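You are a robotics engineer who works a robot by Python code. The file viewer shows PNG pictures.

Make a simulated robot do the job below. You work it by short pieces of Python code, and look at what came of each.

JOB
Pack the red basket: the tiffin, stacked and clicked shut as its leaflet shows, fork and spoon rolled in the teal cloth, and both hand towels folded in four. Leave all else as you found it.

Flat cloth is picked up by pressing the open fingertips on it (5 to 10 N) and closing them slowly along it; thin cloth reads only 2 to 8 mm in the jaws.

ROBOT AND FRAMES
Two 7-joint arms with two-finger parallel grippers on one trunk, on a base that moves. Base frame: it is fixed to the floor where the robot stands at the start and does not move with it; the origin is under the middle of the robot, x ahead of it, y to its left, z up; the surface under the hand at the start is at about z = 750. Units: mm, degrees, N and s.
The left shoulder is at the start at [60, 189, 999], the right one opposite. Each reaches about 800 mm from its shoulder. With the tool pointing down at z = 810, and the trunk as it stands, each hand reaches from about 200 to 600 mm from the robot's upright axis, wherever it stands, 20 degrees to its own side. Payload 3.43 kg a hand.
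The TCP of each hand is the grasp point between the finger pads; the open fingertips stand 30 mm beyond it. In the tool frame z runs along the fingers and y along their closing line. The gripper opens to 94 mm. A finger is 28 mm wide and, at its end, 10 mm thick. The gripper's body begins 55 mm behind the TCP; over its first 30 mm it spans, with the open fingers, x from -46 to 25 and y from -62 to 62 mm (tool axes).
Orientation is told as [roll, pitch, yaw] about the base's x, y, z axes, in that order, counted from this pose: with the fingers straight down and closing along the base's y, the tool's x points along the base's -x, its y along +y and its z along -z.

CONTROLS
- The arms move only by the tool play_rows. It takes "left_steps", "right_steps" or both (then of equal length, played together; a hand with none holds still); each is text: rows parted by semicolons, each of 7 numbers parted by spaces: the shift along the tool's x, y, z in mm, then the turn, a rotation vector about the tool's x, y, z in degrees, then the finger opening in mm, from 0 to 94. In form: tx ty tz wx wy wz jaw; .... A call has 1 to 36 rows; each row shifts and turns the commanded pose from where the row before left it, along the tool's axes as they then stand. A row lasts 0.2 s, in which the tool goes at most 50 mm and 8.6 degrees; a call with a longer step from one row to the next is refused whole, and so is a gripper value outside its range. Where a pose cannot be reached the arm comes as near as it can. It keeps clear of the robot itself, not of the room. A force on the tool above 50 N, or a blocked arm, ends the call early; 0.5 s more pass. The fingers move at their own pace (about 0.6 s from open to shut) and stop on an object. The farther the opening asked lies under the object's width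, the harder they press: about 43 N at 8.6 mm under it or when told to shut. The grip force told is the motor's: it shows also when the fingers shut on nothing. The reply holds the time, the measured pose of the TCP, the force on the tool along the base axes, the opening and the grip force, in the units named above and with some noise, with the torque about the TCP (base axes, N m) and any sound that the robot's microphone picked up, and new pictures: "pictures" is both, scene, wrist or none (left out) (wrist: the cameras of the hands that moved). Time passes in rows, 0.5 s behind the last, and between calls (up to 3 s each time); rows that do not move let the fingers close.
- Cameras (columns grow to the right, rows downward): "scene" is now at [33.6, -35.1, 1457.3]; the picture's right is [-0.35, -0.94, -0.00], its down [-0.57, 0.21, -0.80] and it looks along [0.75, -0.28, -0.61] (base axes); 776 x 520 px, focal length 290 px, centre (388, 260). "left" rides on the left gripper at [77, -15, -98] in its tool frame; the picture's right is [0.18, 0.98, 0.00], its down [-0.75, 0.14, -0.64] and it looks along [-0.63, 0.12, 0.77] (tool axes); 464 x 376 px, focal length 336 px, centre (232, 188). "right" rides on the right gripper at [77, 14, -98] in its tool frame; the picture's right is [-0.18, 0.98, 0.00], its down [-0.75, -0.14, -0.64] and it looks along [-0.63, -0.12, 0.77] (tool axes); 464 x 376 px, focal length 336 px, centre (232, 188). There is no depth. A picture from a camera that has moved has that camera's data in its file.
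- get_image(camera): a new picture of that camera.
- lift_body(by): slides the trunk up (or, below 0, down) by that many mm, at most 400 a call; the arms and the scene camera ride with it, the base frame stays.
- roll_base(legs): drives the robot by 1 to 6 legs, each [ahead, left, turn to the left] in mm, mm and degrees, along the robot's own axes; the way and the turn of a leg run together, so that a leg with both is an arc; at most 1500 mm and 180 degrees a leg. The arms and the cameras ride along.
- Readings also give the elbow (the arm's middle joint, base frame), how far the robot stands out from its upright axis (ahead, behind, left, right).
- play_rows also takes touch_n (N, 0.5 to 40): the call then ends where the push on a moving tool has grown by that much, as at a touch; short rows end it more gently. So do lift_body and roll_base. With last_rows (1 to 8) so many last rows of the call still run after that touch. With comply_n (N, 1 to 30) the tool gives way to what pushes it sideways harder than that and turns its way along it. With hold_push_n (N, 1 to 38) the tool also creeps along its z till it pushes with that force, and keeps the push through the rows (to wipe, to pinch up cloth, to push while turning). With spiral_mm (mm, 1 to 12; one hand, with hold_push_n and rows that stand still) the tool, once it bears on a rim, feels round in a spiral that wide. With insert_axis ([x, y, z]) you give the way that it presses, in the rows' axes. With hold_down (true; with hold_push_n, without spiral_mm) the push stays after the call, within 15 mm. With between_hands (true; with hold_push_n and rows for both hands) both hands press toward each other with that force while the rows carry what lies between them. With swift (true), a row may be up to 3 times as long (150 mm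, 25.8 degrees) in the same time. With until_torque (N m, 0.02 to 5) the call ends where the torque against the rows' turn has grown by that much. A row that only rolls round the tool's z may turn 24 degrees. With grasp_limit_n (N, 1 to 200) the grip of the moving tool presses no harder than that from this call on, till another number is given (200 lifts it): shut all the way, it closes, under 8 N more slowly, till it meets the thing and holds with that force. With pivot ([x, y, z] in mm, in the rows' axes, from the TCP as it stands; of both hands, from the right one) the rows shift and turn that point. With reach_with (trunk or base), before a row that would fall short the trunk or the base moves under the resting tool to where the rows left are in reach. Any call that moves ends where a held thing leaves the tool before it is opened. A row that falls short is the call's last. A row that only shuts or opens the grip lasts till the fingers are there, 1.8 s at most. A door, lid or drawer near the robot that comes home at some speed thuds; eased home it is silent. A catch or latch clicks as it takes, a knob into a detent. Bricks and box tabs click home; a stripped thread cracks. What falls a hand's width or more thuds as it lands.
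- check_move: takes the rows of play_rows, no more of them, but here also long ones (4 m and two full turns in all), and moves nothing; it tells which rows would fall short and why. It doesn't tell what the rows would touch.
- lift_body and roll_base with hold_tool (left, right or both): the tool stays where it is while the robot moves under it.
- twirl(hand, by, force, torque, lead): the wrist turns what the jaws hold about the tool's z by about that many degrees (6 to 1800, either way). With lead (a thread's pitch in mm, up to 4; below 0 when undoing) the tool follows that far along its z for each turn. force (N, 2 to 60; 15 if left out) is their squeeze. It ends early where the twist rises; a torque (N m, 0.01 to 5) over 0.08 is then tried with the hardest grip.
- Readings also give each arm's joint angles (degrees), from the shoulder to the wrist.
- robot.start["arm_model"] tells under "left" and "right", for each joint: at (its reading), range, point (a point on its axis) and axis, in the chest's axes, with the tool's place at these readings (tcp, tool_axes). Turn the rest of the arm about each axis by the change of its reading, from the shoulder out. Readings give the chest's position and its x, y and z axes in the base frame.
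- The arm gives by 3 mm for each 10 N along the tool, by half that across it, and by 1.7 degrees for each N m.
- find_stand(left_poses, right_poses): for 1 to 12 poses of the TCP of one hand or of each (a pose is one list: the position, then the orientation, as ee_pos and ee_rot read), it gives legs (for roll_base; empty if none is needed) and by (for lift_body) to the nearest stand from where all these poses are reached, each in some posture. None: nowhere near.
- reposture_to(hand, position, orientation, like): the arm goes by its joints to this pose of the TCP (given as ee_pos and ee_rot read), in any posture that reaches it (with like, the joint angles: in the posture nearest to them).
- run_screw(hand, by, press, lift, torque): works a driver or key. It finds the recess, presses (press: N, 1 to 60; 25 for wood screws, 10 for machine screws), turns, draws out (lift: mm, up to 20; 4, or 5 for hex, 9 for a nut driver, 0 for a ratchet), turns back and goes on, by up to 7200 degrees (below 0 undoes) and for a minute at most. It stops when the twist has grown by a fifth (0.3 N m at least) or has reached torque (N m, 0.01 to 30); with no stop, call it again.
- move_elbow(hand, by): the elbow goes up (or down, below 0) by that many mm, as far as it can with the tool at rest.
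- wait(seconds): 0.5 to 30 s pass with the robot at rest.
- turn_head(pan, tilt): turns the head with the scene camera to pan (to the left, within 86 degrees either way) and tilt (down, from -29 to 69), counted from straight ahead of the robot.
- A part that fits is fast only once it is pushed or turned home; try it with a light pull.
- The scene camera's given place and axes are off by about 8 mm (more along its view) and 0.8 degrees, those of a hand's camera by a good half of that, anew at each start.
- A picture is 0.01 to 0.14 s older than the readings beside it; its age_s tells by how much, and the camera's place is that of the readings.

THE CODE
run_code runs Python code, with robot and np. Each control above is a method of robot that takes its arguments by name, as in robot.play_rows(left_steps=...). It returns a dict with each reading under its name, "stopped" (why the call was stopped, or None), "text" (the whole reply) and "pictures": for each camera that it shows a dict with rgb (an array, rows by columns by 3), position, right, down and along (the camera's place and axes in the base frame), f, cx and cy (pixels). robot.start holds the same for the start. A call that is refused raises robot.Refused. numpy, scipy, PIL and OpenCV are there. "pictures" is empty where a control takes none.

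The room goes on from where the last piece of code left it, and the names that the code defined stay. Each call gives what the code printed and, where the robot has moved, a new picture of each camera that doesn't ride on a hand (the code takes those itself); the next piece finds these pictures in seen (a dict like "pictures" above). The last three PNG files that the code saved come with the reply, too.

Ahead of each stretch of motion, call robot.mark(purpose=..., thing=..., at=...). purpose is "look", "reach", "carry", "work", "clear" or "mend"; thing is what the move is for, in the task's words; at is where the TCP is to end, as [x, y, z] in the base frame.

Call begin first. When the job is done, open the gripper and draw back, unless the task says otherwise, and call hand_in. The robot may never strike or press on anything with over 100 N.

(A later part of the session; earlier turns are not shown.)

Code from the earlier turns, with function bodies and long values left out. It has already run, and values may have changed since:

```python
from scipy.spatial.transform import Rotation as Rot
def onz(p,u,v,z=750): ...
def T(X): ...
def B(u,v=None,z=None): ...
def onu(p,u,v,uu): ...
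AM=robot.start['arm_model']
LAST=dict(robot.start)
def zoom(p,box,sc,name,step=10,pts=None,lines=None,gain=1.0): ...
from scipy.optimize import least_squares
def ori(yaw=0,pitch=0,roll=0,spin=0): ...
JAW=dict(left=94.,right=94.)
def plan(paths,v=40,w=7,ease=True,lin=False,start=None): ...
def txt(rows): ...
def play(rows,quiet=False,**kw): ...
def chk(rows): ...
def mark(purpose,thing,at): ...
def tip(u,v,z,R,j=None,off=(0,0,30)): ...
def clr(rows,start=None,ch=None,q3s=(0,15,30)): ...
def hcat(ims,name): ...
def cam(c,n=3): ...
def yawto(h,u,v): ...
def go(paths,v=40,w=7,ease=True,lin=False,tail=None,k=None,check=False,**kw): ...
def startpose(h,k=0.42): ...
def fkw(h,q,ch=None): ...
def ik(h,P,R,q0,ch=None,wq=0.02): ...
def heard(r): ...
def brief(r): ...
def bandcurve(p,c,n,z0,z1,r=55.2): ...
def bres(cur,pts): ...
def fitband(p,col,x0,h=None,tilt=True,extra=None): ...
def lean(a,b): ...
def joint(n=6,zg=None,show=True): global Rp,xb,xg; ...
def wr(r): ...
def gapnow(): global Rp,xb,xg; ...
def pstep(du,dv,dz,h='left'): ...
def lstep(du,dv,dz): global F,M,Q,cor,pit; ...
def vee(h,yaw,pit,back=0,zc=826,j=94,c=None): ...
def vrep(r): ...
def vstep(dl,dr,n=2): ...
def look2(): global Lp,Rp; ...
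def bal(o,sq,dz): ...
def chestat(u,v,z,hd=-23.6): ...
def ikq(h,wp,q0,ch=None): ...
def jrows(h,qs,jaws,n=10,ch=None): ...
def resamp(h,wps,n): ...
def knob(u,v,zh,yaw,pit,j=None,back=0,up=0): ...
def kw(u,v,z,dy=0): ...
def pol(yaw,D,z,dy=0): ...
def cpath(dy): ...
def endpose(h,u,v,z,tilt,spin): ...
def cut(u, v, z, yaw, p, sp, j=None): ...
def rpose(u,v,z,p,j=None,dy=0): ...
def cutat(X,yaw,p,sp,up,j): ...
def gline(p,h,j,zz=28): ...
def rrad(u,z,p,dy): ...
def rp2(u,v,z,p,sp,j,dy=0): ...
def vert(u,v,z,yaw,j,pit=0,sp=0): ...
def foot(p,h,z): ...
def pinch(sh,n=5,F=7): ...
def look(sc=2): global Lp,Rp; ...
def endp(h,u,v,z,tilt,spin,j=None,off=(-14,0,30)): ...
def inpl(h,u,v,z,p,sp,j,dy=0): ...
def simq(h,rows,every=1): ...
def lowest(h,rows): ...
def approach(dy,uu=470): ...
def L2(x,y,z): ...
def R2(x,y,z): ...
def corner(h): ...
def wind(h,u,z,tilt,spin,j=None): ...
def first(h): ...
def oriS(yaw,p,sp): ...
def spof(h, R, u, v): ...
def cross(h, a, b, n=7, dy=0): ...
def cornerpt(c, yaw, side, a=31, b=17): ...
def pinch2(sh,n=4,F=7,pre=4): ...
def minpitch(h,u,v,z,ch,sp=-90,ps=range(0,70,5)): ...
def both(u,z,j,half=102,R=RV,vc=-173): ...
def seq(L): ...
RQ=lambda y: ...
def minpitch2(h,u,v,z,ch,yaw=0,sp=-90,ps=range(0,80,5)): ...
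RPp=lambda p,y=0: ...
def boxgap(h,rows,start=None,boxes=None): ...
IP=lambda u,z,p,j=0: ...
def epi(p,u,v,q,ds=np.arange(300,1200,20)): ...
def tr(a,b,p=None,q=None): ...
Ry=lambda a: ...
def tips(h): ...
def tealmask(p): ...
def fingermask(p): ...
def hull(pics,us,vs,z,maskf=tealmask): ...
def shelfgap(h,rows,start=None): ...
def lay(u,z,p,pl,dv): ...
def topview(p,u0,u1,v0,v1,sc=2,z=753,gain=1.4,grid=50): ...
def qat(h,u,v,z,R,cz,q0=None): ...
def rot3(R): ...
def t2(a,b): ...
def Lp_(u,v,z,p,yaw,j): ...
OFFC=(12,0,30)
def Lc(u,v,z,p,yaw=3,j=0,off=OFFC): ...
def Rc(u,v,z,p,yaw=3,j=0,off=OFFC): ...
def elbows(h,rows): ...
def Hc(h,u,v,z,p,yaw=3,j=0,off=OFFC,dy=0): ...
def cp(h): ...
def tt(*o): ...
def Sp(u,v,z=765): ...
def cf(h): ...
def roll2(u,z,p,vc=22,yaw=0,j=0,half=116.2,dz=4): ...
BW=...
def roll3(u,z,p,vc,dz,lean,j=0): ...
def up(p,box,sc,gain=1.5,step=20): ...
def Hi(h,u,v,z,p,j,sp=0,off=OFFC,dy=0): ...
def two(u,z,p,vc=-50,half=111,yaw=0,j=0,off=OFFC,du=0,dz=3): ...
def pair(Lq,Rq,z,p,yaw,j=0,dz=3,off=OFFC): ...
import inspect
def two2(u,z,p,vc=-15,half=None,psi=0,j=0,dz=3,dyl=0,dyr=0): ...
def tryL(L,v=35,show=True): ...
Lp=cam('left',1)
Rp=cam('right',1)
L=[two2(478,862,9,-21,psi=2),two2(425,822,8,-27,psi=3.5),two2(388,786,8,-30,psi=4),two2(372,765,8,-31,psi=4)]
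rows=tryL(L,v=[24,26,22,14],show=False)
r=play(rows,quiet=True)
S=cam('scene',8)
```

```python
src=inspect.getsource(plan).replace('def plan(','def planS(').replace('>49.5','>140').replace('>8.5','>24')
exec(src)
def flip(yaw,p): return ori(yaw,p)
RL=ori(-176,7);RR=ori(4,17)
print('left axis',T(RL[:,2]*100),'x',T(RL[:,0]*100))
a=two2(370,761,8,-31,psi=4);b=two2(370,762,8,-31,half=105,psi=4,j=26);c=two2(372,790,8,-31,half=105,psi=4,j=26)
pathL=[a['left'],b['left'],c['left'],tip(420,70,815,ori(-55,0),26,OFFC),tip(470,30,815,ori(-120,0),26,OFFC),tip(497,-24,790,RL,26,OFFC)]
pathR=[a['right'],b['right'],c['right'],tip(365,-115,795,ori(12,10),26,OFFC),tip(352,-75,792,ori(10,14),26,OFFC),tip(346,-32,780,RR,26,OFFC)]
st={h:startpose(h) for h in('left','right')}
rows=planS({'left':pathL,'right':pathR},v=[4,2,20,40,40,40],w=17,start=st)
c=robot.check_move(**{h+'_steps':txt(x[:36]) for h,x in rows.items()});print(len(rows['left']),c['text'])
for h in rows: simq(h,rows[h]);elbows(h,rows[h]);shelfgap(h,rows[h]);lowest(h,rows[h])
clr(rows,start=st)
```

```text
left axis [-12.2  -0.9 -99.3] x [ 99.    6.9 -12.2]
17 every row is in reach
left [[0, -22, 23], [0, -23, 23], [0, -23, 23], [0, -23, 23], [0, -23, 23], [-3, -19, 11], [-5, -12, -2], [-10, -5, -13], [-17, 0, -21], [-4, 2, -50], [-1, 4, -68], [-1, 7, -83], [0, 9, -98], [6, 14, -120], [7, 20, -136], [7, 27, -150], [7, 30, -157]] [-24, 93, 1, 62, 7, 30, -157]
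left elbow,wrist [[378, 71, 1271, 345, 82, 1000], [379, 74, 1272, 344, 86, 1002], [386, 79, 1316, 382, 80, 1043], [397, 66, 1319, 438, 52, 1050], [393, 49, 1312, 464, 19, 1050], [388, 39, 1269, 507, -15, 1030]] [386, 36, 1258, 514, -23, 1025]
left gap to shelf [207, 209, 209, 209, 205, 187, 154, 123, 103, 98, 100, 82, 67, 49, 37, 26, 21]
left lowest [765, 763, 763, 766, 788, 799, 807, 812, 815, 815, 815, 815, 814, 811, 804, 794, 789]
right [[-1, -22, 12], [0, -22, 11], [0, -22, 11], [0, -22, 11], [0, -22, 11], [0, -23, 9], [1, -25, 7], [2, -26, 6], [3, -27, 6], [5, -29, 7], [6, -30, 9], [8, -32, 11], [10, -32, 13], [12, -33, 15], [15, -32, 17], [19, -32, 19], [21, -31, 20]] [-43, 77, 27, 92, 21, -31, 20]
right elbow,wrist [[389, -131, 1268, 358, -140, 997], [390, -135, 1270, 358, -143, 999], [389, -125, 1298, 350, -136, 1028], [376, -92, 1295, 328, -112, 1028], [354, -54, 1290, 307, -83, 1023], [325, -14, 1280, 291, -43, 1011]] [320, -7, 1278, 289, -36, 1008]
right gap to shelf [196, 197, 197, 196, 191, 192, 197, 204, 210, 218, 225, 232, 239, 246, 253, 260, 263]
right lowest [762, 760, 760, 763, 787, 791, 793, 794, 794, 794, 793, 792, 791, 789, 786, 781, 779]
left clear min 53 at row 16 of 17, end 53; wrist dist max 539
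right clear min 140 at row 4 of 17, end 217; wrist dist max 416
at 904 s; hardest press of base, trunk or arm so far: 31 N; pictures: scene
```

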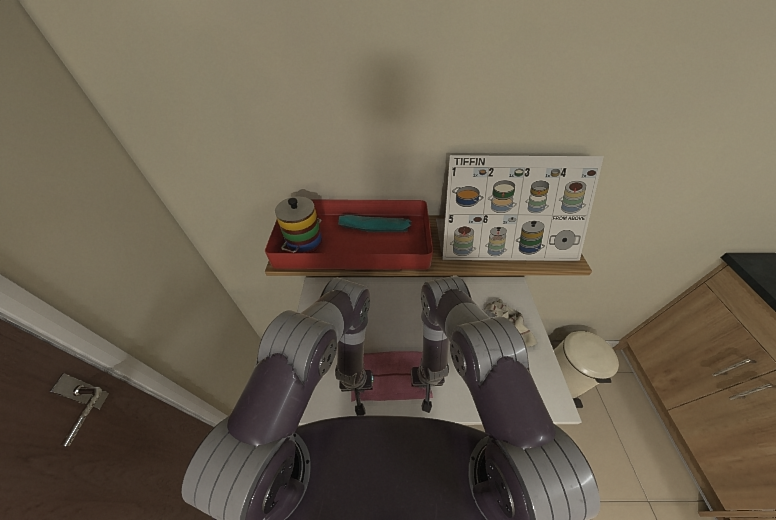

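```python
rows2=plan({'left':[tip(420,-30,850,ori(0,0),26)],'right':[tip(420,-30,850,ori(0,0),26)]},start=st)
print(robot.check_move(**{h+'_steps':txt(x[:36]) for h,x in rows2.items()})['text'])
def chain(h,w,q0,ch=None,q3=None):
    P,R,_=w
    q0=np.array(q0,float)
    if q3 is not None:
        lo,hi=np.array(AM[h]['range']).T
        def f(q):
            Pp,Rt=fkw(h,q,ch);return np.r_[Pp[-1]-P,3*Rot.from_matrix(Rt.T@R).as_rotvec(degrees=True),0.002*(q-q0),q[2]-q3]
        s_=least_squares(f,np.clip(q0,lo+.5,hi-.5),bounds=(lo,hi));q=s_.x;e=np.linalg.norm(s_.fun[:6])
    else: q,e=ik(h,P,R,q0,ch,0.005)
    return q,e,T(np.array(fkw(h,q,ch)[0]))
def armgap(A_,B_):
    def dens(p): return np.concatenate([np.linspace(p[i],p[i+1],12) for i in range(1,len(p)-2)])
    a,b=dens(A_),dens(B_);D=np.linalg.norm(a[:,None]-b[None],axis=2);i,j=np.unravel_index(D.argmin(),D.shape);return round(D.min()),np.round(a[i]),np.round(b[j])
print(AM['right']['range'])
for q3l in (0,30,60):
  for q3r in (27,60,80):
    ql,el,pl=chain('left',pathL[-1],[-24,93,1,62,7,30,-157],q3=q3l)
    qr,er,pr=chain('right',pathR[-1],[-43,77,27,92,21,-31,20],q3=q3r)
    print(q3l,q3r,round(el,1),round(er,1),armgap(pl,pr),np.round(pl[3]),np.round(pr[3]),np.round(qr))
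print(np.round(pl));print(np.round(pr))
```

```text
left hand would fall short: row 4 (row 4: the arm would meet the other arm; short by 25.0 mm and 2.0 degrees; another posture of the arm reaches the last pose; with reach_with the robot looks for a place from which the rows are in reach)
right hand would fall short: row 4 (row 4: the arm would meet the other arm; short by 24.0 mm and 2.0 degrees; another posture of the arm reaches the last pose; with reach_with the robot looks for a place from which the rows are in reach)
[[-129.0, 129.0], [-18.0, 155.0], [-26.0, 95.0], [2.0, 147.0], [-164.0, 164.0], [-115.0, 55.0], [-172.0, 172.0]]
0 27 0.0 0.0 (66, array([ 347.,   54., 1270.]), array([ 322.,   -6., 1261.])) [ 386.   36. 1258.] [ 320.   -7. 1278.] [-43.  77.  27.  92.  20. -31.  20.]
0 60 0.0 0.0 (102, array([ 347.,   54., 1270.]), array([ 295.,  -31., 1248.])) [ 386.   36. 1258.] [ 289.  -36. 1281.] [-43.  61.  60.  67.  28. -23.  11.]
0 80 0.0 0.0 (131, array([ 334.,   60., 1274.]), array([ 278.,  -46., 1223.])) [ 386.   36. 1258.] [ 261.  -62. 1278.] [-43.  52.  80.  47.  40. -16.  -2.]
30 27 0.0 0.0 (64, array([ 353.,   51., 1251.]), array([ 323.,   -5., 1244.])) [ 364.   46. 1242.] [ 320.   -7. 1278.] [-43.  77.  27.  92.  20. -31.  20.]
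30 60 0.0 0.0 (98, array([ 353.,   51., 1251.]), array([ 300.,  -26., 1224.])) [ 364.   46. 1242.] [ 289.  -36. 1281.] [-43.  61.  60.  67.  28. -23.  11.]
30 80 0.0 0.0 (124, array([ 364.,   46., 1242.]), array([ 287.,  -38., 1192.])) [ 364.   46. 1242.] [ 261.  -62. 1278.] [-43.  52.  80.  47.  40. -16.  -2.]
60 27 3.5 0.0 (59, array([ 355.,   50., 1184.]), array([ 327.,   -1., 1185.])) [ 320.   66. 1203.] [ 320.   -7. 1278.] [-43.  77.  27.  92.  20. -31.  20.]
60 60 3.5 0.0 (85, array([ 341.,   57., 1192.]), array([ 306.,  -20., 1191.])) [ 320.   66. 1203.] [ 289.  -36. 1281.] [-43.  61.  60.  67.  28. -23.  11.]
60 80 3.5 0.0 (108, array([ 334.,   60., 1195.]), array([ 287.,  -38., 1192.])) [ 320.   66. 1203.] [ 261.  -62. 1278.] [-43.  52.  80.  47.  40. -16.  -2.]
[[ 100.  167. 1213.]
 [ 100.  167. 1313.]
 [ 242.  102. 1341.]
 [ 320.   66. 1203.]
 [ 397.   31. 1162.]
 [ 509.  -21. 1026.]
 [ 502.  -22.  957.]
 [ 487.  -24.  823.]]
[[  99. -210. 1214.]
 [  99. -210. 1314.]
 [ 192. -125. 1411.]
 [ 261.  -62. 1278.]
 [ 287.  -38. 1192.]
 [ 289.  -36. 1008.]
 [ 309.  -35.  941.]
 [ 349.  -32.  812.]]
at 904 s; hardest press of base, trunk or arm so far: 31 N; pictures: scene
```

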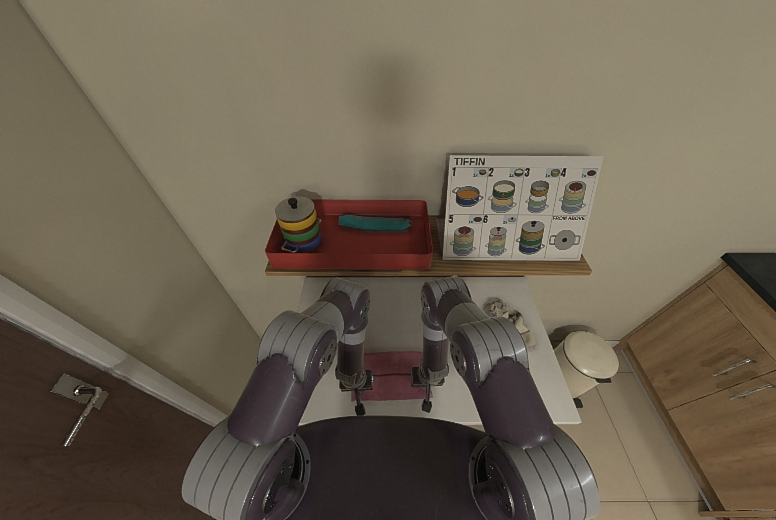

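```python
def duo(u,v,z,psi,half=74.5,pl=7,pr=17,p=0,j=0,dz=3):
    # hands on the two ends of a line at angle psi (left hand at +f), cameras outward; p = extra lean of both tops toward the robot
    f=np.array([np.cos(np.radians(psi)),np.sin(np.radians(psi))])*half;out={}
    for h,s,yaw,pp,d in(('left',1,psi-180,pl,dz),('right',-1,psi,pr,0)):
        q=np.array([u,v])+s*f;R=ori(yaw,pp)
        if p:
            y=np.radians(yawto(h,*q));ax=B(np.sin(y),-np.cos(y),0);R=Rot.from_rotvec(ax*p,degrees=True).as_matrix()@R
        out[h]=tip(q[0],q[1],z+d,R,j,OFFC)
    return out
L=[duo(421.5,-28,757,4,j=26),duo(425,-28,830,10),duo(430,-25,920,45,pl=5,pr=8),duo(440,-10,1000,90,pl=2,pr=2,p=5)]
P2=seq(L)
rowsX=planS({'left':pathL+P2['left'],'right':pathR+P2['right']},v=[4,2,20,40,40,40,30,40,40,40],w=17,start=st)
c=robot.check_move(**{h+'_steps':txt(x[:36]) for h,x in rowsX.items()});print(len(rowsX['left']),c['text'])
print(T(L[-1]['left'][1][:,2]*100),T(L[-1]['right'][1][:,2]*100))
```

```text
25 left hand would fall short: row 13 (row 13: the arm would meet the other arm; short by 3.0 mm and 3.0 degrees; another posture of the arm reaches the last pose; with reach_with the robot looks for a place from which the rows are in reach)
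[  8.3  -6.  -99.5] [  8.2   6.5 -99.5]
at 904 s; hardest press of base, trunk or arm so far: 31 N; pictures: scene
```

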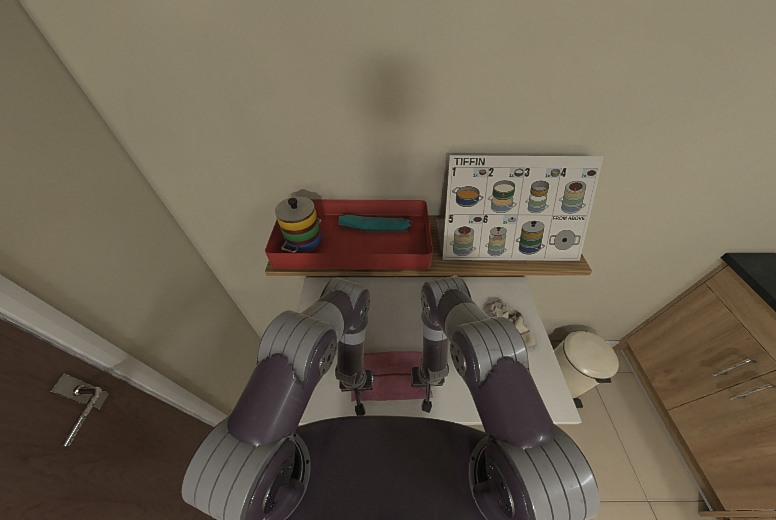

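```python
c=robot.check_move(**{h+'_steps':txt(x[:36]) for h,x in rows.items()});print(c['text'])
mark('clear','pink hand towel',(380,-31,820))
r=play({h:x[:6] for h,x in rows.items()},quiet=True,swift=True);brief(r)
mark('reach','pink hand towel',(420,-28,815))
r=play({h:x[6:] for h,x in rows.items()},quiet=True,swift=True);brief(r)
print([l for l in r['text'].split('\n') if any(k in l for k in('joint angles','elbow','hardest','short','chest pos'))]);print(cp('left'),cp('right'))
look()
hcat([topview(Lp,400,540,-110,70,5,761,1.5,grid=20),topview(Rp,310,450,-120,60,5,756,1.2,grid=20)],'s.png')
```

```text
every row is in reach
  left [378.2  74.9 831.8] F [ 0.5 -0.1 -0.5] Tq [-0.0, 0.08, 0.0] gap 25.7 |  right [ 385.8 -134.8  823.4] F [-0.4  0.6  0. ] Tq [-0.09, -0.04, -0.03] gap 26.4 |[] 
  left [464.1  19.5 845.1] F [0.5 0.  0. ] Tq [-0.02, 0.09, 0.0] gap 25.7 |  right [353.9 -62.7 821.3] F [-0.5  0.4 -0.1] Tq [-0.06, -0.06, -0.02] gap 26.4 |[] 
['left_joint angles: [-21.9, 89.8, -12.7, 95.1, 0.3, 7.6, -99.2]', 'left_elbow: [381.0, -116.1, 1314.9]', 'left hand out of reach, approached as far as the arm can: row 8 (row 8: the arm would meet the other arm; short by 14.0 mm and 16.0 degrees)', 'right_joint angles: [-35.2, 58.1, 59.1, 72.8, 17.1, -24.2, 9.8]', 'right_elbow: [259.9, -180.8, 1293.0]', 'chest position: [28.6, -36.2, 1312.0]', 'hardest press of base, trunk or arm so far: 31 N', 'stops so far: 3, the hardest at 79 N']
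[470.2  29.8 815.1] [350.  -63.5 789.2]
at 909 s; hardest press of base, trunk or arm so far: 31 N; pictures: scene, a.png, s.png
```

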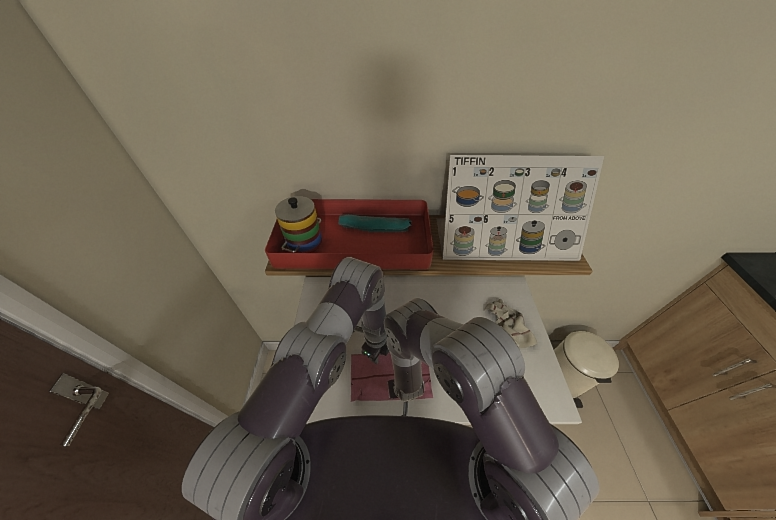

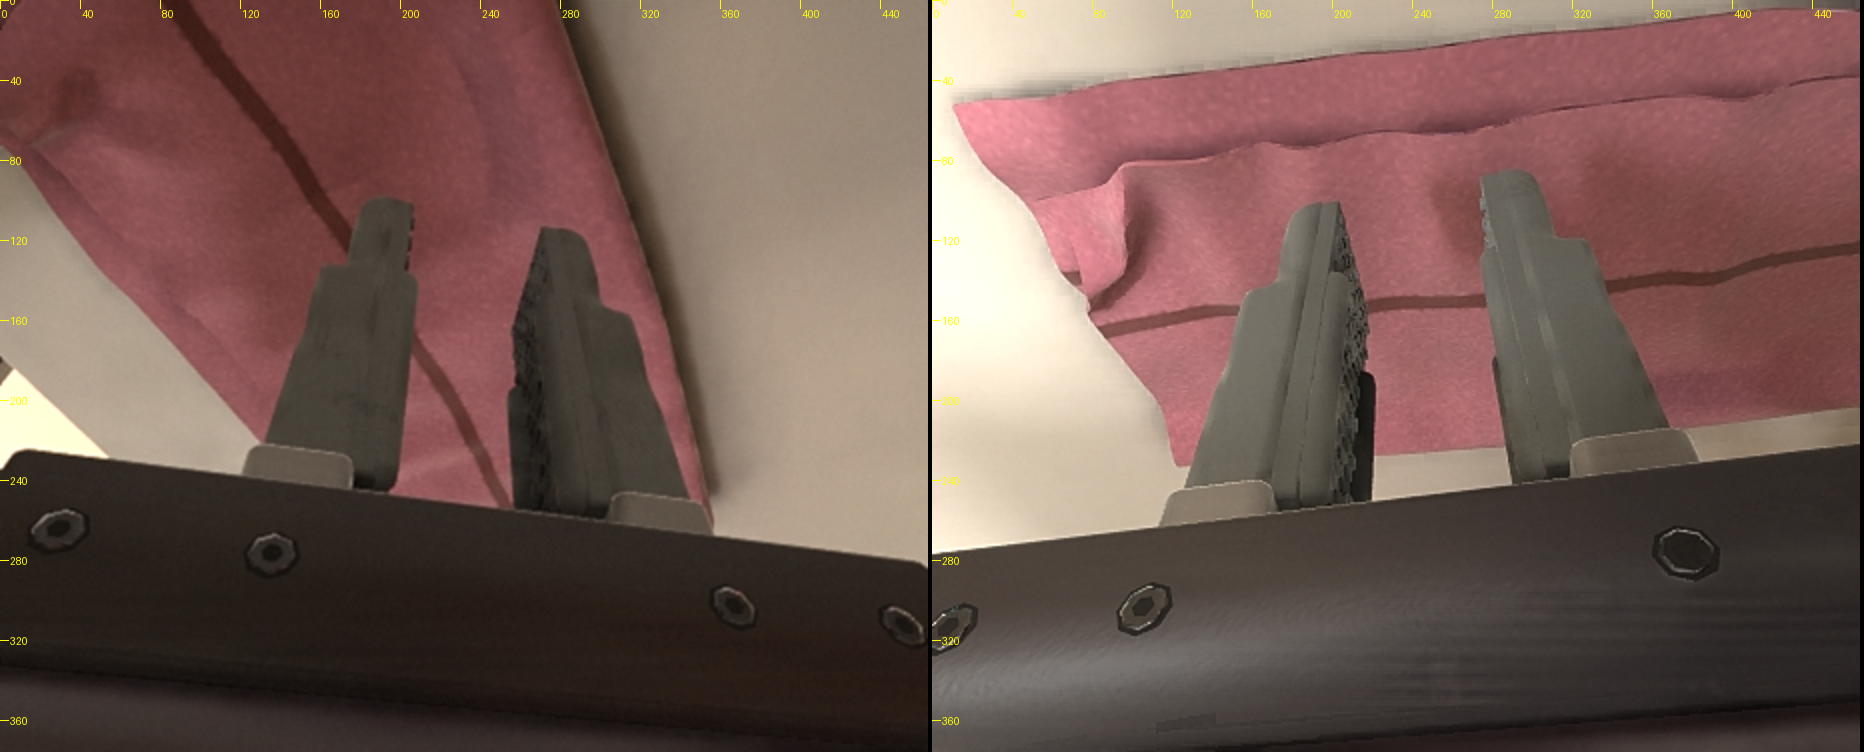

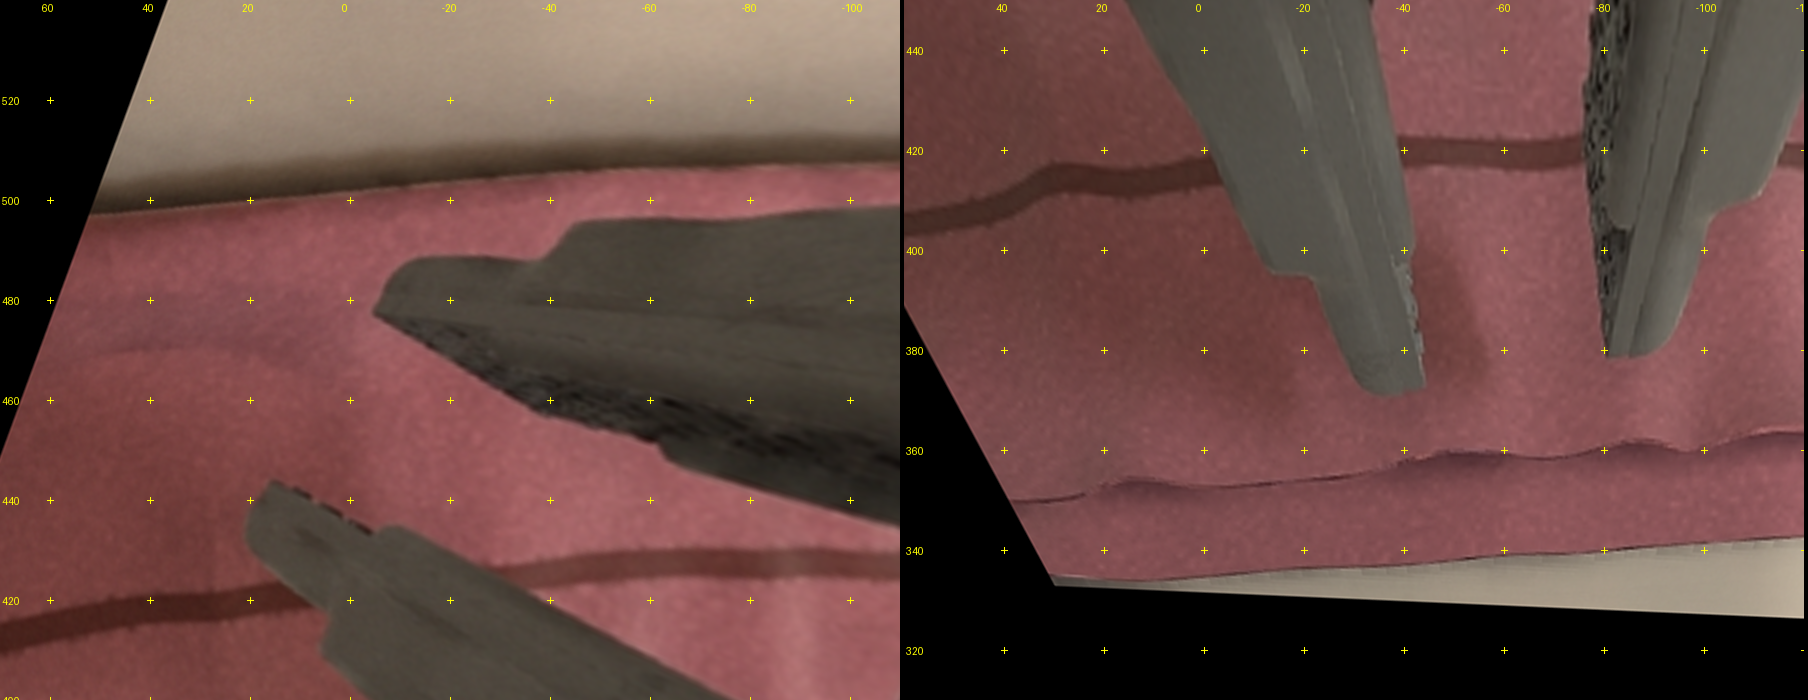

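```python
JAW['left']=26;JAW['right']=26
st={h:startpose(h) for h in('left','right')}
PP={'left':[tip(490,0,800,ori(-150,3),26,OFFC),tip(498,-24,778,ori(-176,5),26,OFFC)],'right':[tip(347,-55,785,ori(7,15),26,OFFC),tip(343,-30,768,ori(4,17),26,OFFC)]}
rows=plan(PP,v=20,w=7.5,start=st)
c=chk(rows)
for h in rows: shelfgap(h,rows[h]);lowest(h,rows[h])
```

```text
9 rows: every row is in reach
left gap to shelf [63, 55, 48, 43, 41, 35, 31, 30, 30]
left lowest [813, 810, 807, 803, 798, 793, 787, 781, 777]
right gap to shelf [246, 247, 248, 250, 253, 257, 262, 267, 270]
right lowest [788, 788, 787, 785, 784, 780, 776, 770, 767]
at 909 s; hardest press of base, trunk or arm so far: 31 N; pictures: scene
```

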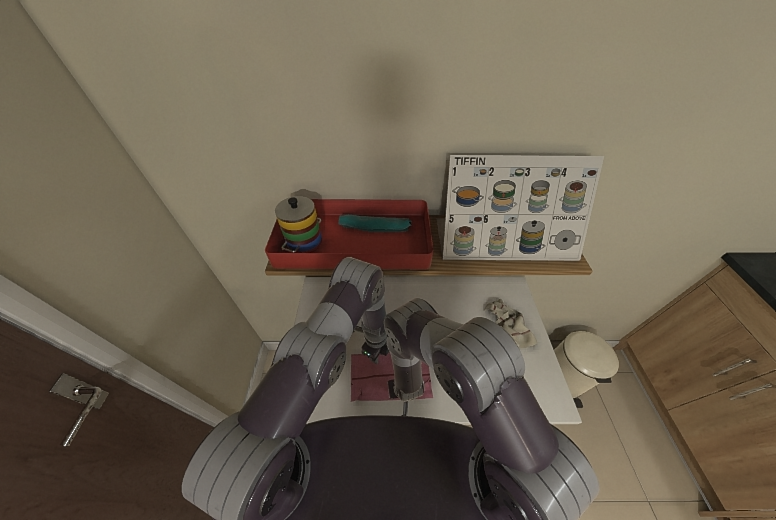

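```python
def info(r): print([l for l in r['text'].split('\n') if any(k in l for k in('joint angles','hardest','short','chest pos','still'))]);print(cp('left'),cp('right'))
r=play(rows,quiet=True);brief(r);info(r)
look()
hcat([topview(Lp,420,540,-90,50,5,764,1.5,grid=20),topview(Rp,310,430,-100,40,5,755,1.2,grid=20)],'s.png')
```

```text
left [488.7 -25.4 809.3] F [0.4 0.2 0.1] Tq [-0.04, 0.07, 0.01] gap 25.7 |  right [345.4 -30.3 800.1] F [-0.4  0.4  0.1] Tq [-0.06, -0.05, -0.01] gap 26.4 |[] 
['left_joint angles: [-25.0, 102.0, -14.9, 70.9, 5.5, 26.5, -155.6]', 'right_joint angles: [-43.5, 61.9, 62.0, 62.6, 29.3, -22.5, 11.0]', 'chest position: [28.0, -35.8, 1311.6]', 'hardest press of base, trunk or arm so far: 31 N', 'stops so far: 3, the hardest at 79 N']
[498.  -24.7 778.4] [342.8 -30.5 767.9]
at 912 s; hardest press of base, trunk or arm so far: 31 N; pictures: scene, a.png, s.png
```

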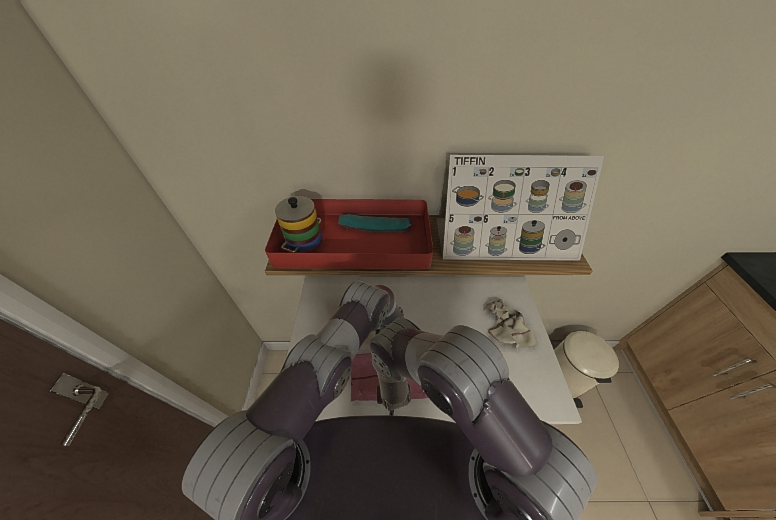

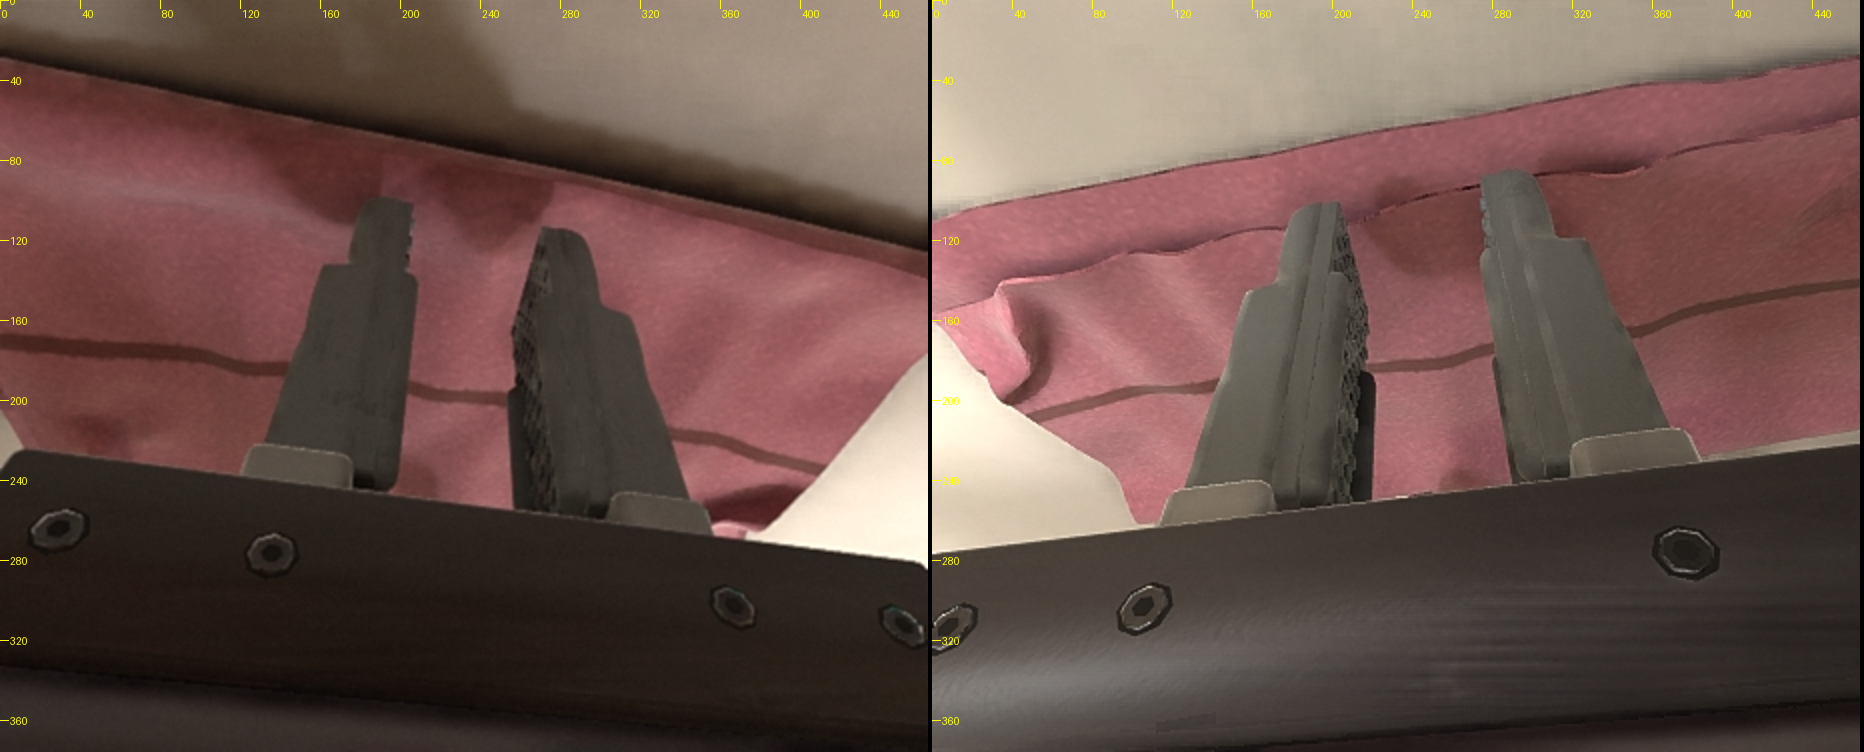

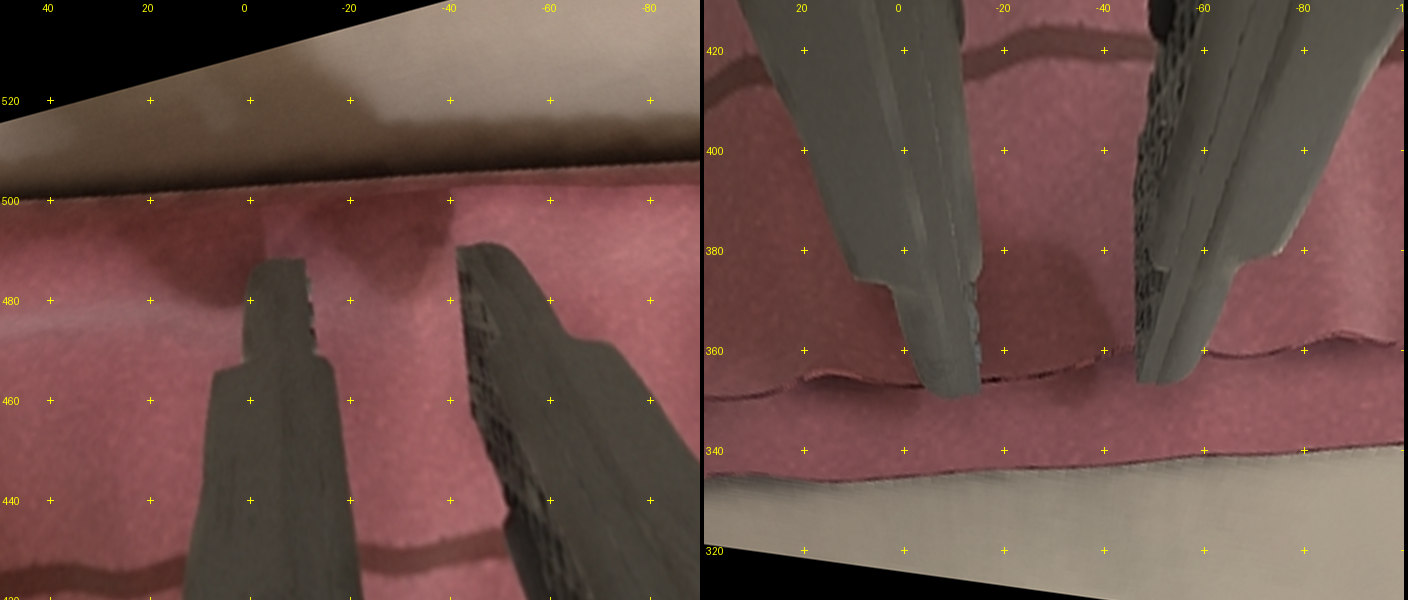

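```python
mark('work','pink hand towel',(420,-28,787))
r=go({'left':[tip(499,-24,762.5,ori(-176,5),26,OFFC)],'right':[tip(342,-30,756,ori(4,17),26,OFFC)]},v=10,quiet=True);brief(r)
r=pinch2({'left':(0,0),'right':(0,0)},n=3,pre=3,F=7);brief(r);info(r)
Lp=cam('left',3);Rp=cam('right',3);hcat([zoom(p_,(120,20,360,200),3.8,None,step=20,gain=g) for p_,g in((Lp,1.8),(Rp,1.4))],'a.png')
```

```text
left [489.6 -24.4 793.5] F [0.6 0.1 0.1] Tq [-0.02, 0.1, 0.0] gap 25.7 |  right [344.3 -29.7 788.3] F [-0.3  0.5  0.2] Tq [-0.08, -0.02, -0.02] gap 26.4 |[] 
  left [489.6 -24.6 787.4] F [-0.1  0.5  6.5] Tq [-0.06, 0.11, -0.02] gap 3.3 |  right [346.3 -29.4 784.9] F [-0.6  0.6  6.7] Tq [-0.18, 0.19, -0.02] gap 3.3 |[] 
['left_joint angles: [-24.7, 106.8, -14.8, 64.4, 5.5, 27.8, -156.1]', 'right_joint angles: [-43.3, 66.2, 60.2, 59.6, 29.4, -21.9, 10.1]', 'chest position: [26.2, -35.5, 1311.7]', 'hardest press of base, trunk or arm so far: 31 N', 'stops so far: 3, the hardest at 79 N']
[499.1 -24.1 756.5] [343.6 -29.6 752.7]
at 920 s; hardest press of base, trunk or arm so far: 31 N; pictures: scene, a.png
```

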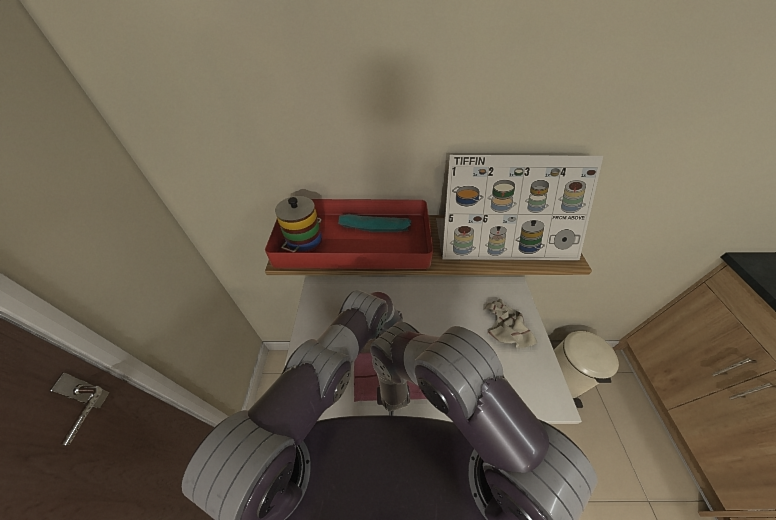

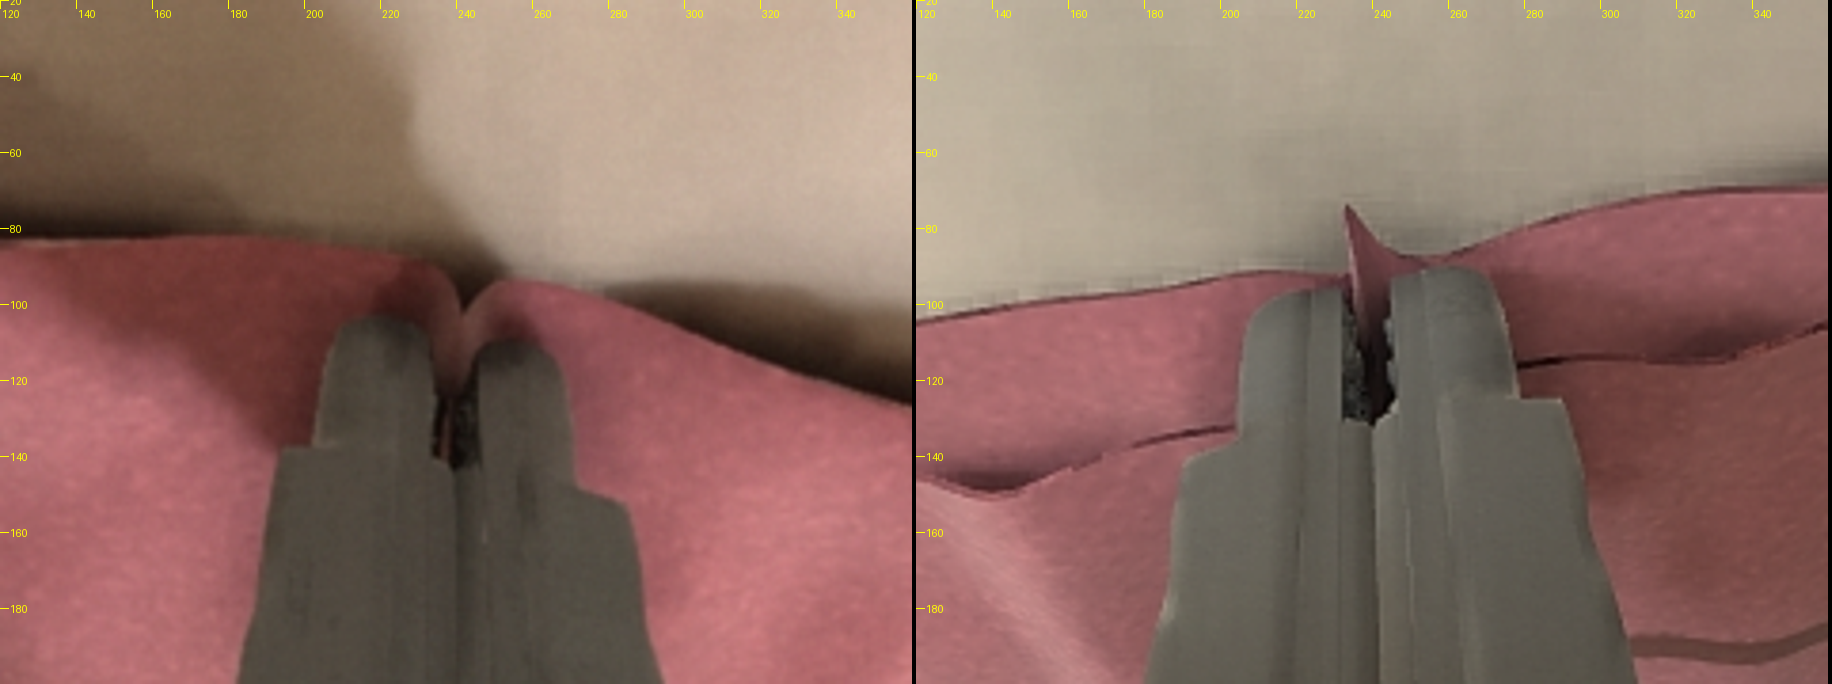

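```python
print(LAST['left_gripper_force'],LAST['right_gripper_force'])
S=cam('scene',4)
zoom(S,(260,140,480,280),6,'s.png',step=20,gain=1.5)
print(BW)
st={h:startpose(h) for h in('left','right')}
L=[duo(421.5,-27,800,3,77.2,5,17,dz=3.5),duo(425,-22,880,14,76.5,5,13),duo(432,-10,950,48,76,4,8),duo(440,8,1020,90,76,2,5,p=5)]
rows=plan(seq(L),v=[18,28,35,35],w=7.5,start=st)
chk(rows)
for h in rows: shelfgap(h,rows[h]);simq(h,rows[h],2)
```

```text
43.2 5.4
[((594, -625, 1080), (880, 356, 1106)), ((606, -142, 1100), (612, 344, 1173)), ((852, -142, 1100), (858, 344, 1173)), ((606, -139, 1100), (858, -133, 1173)), ((680, 199, 1100), (745, 330, 1270)), ((655, 208, 1100), (780, 330, 1270)), ((640, -596, 1100), (880, -174, 1200)), ((700, -596, 1200), (880, -174, 1370))]
18 rows: every row is in reach
left gap to shelf [30, 30, 31, 35, 32, 36, 32, 27, 14, 18, 31, 45, 56, 63, 71, 81, 92, 99]
left [[5, 28, -156], [5, 27, -157], [6, 25, -154], [7, 24, -150], [9, 22, -140], [11, 19, -129], [13, 16, -120], [16, 11, -109], [18, 7, -97]] [-14, 50, -12, 131, 18, 6, -93]
right gap to shelf [274, 270, 265, 260, 244, 226, 210, 193, 178, 163, 149, 138, 129, 122, 115, 110, 106, 103]
right [[29, -22, 10], [30, -22, 11], [26, -20, 9], [19, -15, 3], [5, -9, -3], [-22, -6, 5], [-42, -5, 9], [-76, -4, 27], [-139, -7, 75]] [-22, 50, -12, 129, -146, -9, 78]
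at 920 s; hardest press of base, trunk or arm so far: 31 N; pictures: scene, s.png
```

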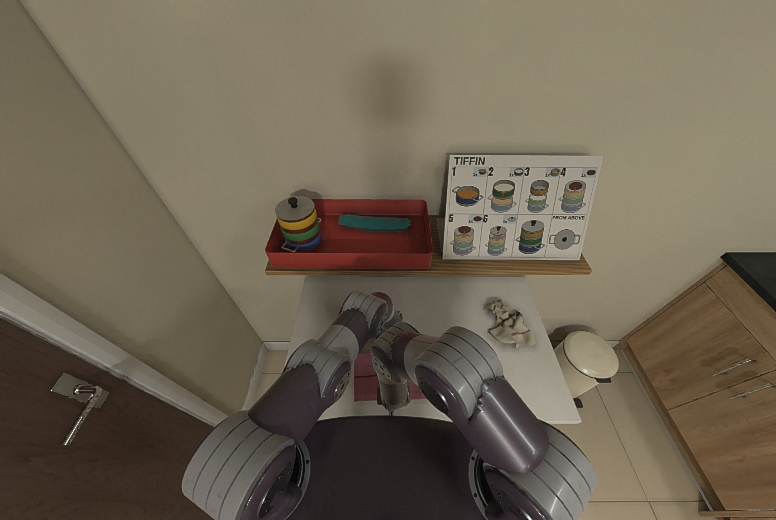

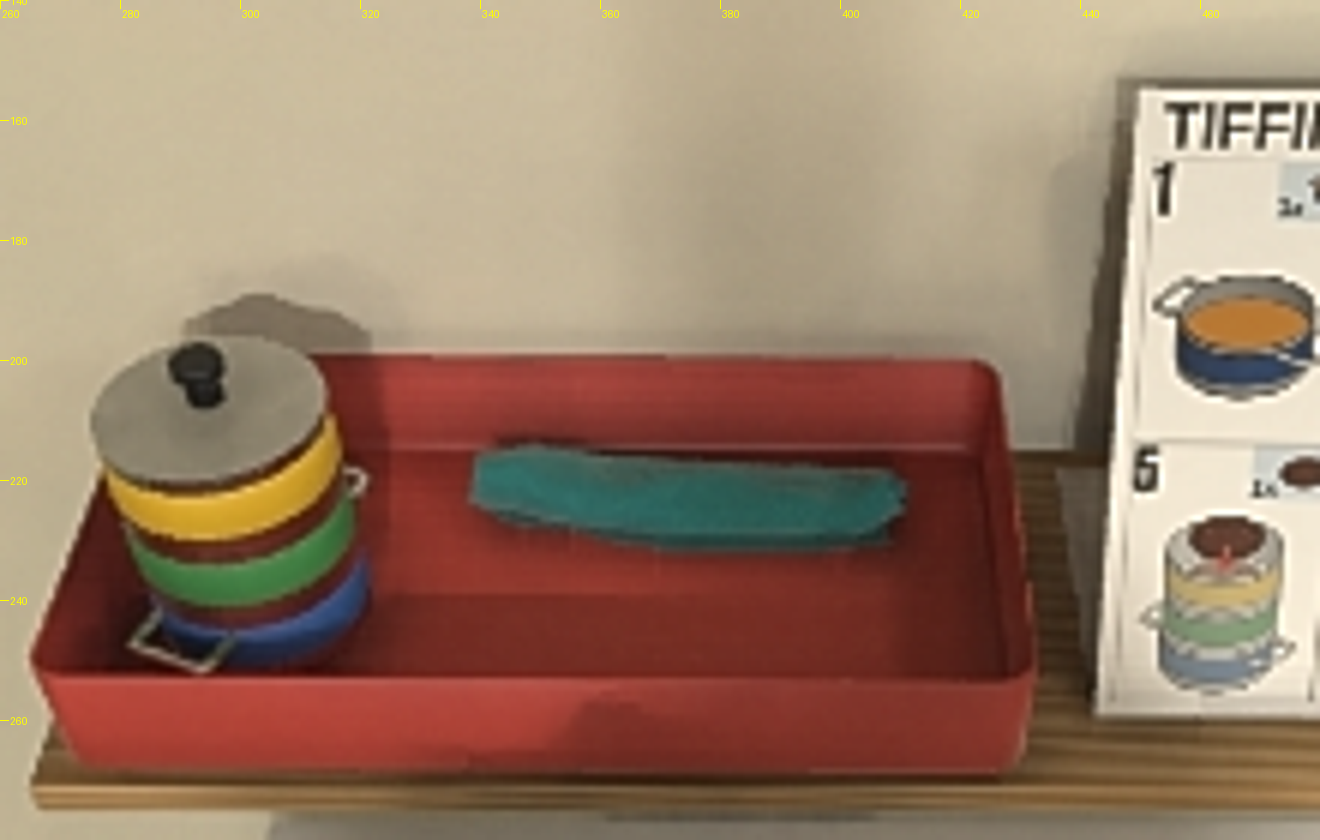

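```python
r=play({'right':[[0]*7]},quiet=True,grasp_limit_n=35);brief(r);print(LAST['right_gripper_force']);print(cp('left'),cp('right'))
print(T(onz(S,442.5,259,1106)),T(onu(S,449.5,154.5,852)))
Rp=cam('right',3);zoom(Rp,(120,20,360,200),3.8,'a.png',step=20,gain=1.4)
st={h:startpose(h) for h in('left','right')}
L=[duo(420,-27,800,3,77.2,5,17,dz=3.5),duo(416,-22,875,16,76.5,4,12),duo(420,-10,945,52,76,2,3,p=2),duo(435,8,1020,90,76,0,0,p=2)]
rows=plan(seq(L),v=[18,28,35,35],w=7.5,start=st)
chk(rows)
for h in rows: shelfgap(h,rows[h]);simq(h,rows[h],2)
```

```text
left [489.6 -24.6 787.4] F [-1.1 -1.1  7.3] Tq [-0.06, 0.06, -0.02] gap 3.3 |  right [345.8 -29.3 785.6] F [-0.3 -0.1  9. ] Tq [-0.06, -0.09, -0.02] gap 2.3 |[] 
43.9
[499.  -24.  756.5] [343.  -29.5 753.4]
[ 647.2 -176.9 1106. ] [ 852.  -185.  1338.3]
17 rows: every row is in reach
left gap to shelf [30, 30, 36, 36, 39, 44, 39, 32, 37, 50, 65, 73, 77, 82, 88, 95, 99]
left [[5, 28, -156], [5, 26, -157], [6, 22, -152], [8, 19, -144], [10, 14, -134], [11, 10, -122], [8, 9, -106], [3, 10, -88], [-1, 11, -74]] [-16, 50, -12, 129, -1, 11, -74]
right gap to shelf [273, 268, 263, 252, 236, 220, 205, 189, 174, 160, 147, 137, 127, 119, 110, 103, 99]
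right [[29, -22, 10], [30, -22, 11], [22, -19, 7], [13, -13, 1], [2, -6, -7], [-21, -3, -2], [-40, -2, 1], [-164, -6, 109, 3.5], [-164, -12, 97, 10.4]] [-23, 53, -12, 125, -164, -12, 97]
at 924 s; hardest press of base, trunk or arm so far: 31 N; pictures: scene, a.png
```

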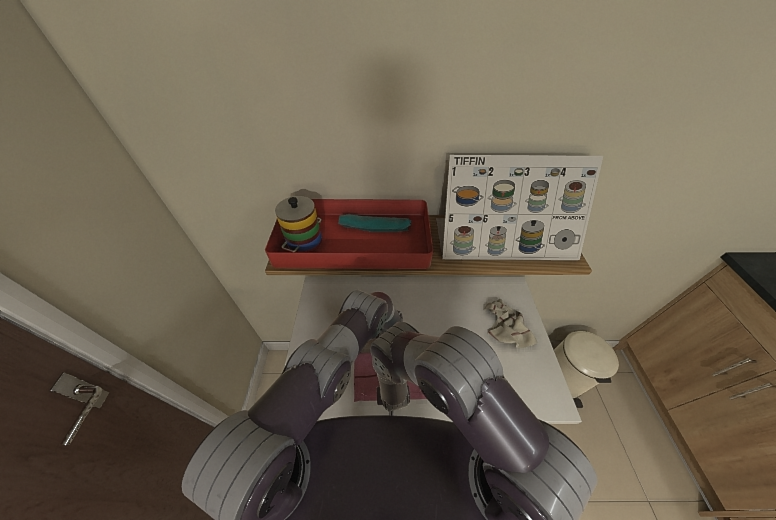

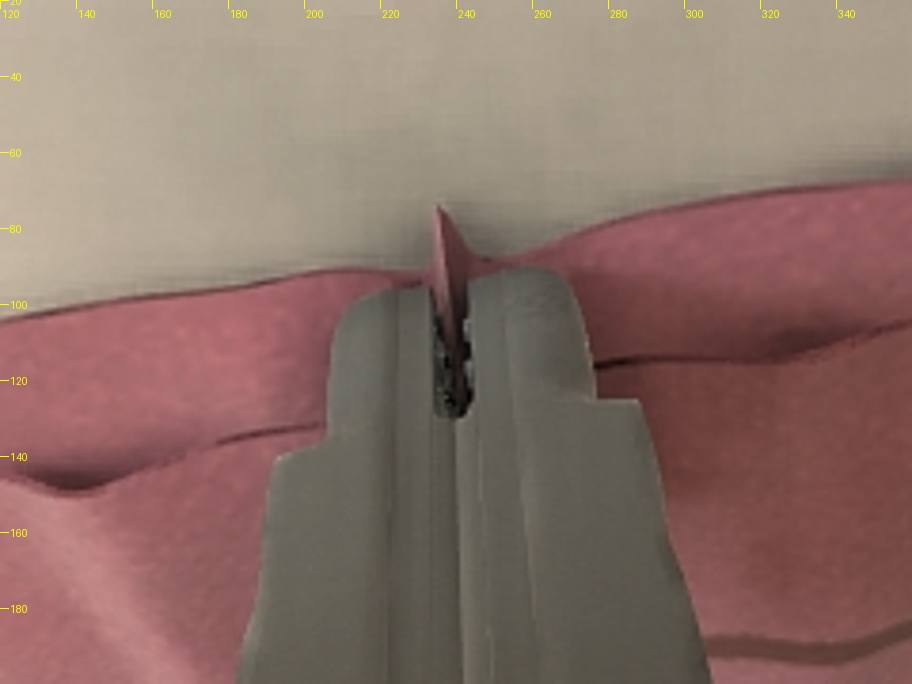

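```python
L=[duo(420,-27,800,3,77.2,5,17,dz=3.5),duo(418,-22,875,16,76.5,4,13,p=1),duo(425,-10,940,52,76,2,4,p=8),duo(445,8,1000,90,76,0,0,p=16)]
rows=plan(seq(L),v=[18,28,35,35],w=7.5,start=st)
c=chk(rows)
for h in rows: shelfgap(h,rows[h]);simq(h,rows[h],2)
if 'every row' in c['text']:
    mark('work','pink hand towel',(440,8,1030))
    r=play({h:x[:7] for h,x in rows.items()},quiet=True,grasp_limit_n=200);brief(r);info(r)
    look()
```

```text
17 rows: every row is in reach
left gap to shelf [30, 30, 36, 37, 41, 46, 37, 34, 43, 59, 75, 82, 85, 90, 98, 106, 111]
left [[5, 28, -156], [5, 26, -157], [7, 21, -152], [10, 16, -146], [20, 8, -144], [45, 3, -157], [56, 2, -155], [64, 1, -149], [69, -1, -143]] [-16, 10, 63, 92, 69, -1, -143]
right gap to shelf [273, 268, 263, 253, 237, 221, 207, 192, 179, 166, 153, 144, 135, 127, 120, 114, 110]
right [[29, -22, 10], [30, -22, 11], [21, -20, 8], [12, -17, 1], [3, -14, -9], [-11, -9, -14], [-11, -3, -28], [-18, 1, -36], [-23, 1, -43]] [-24, 15, 60, 88, -23, 1, -43]
  left [478.1   4.3 922.9] F [ 0.5  0.1 -0.1] Tq [-0.03, 0.1, -0.07] gap 3.3 |  right [351.3 -47.1 918.3] F [-0.4  0.6 -0.5] Tq [-0.08, -0.06, -0.07] gap 2.3 |[] 
['left_joint angles: [-21.7, 76.1, -9.9, 99.5, 10.7, 15.3, -146.4]', 'right_joint angles: [-35.5, 31.9, 66.1, 85.8, 11.9, -17.6, 1.7]', 'chest position: [27.8, -36.0, 1311.5]', 'hardest press of base, trunk or arm so far: 31 N', 'stops so far: 3, the hardest at 79 N']
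[488.3   7.5 892.4] [347.2 -48.9 886.3]
at 930 s; hardest press of base, trunk or arm so far: 31 N; pictures: scene, a.png
```

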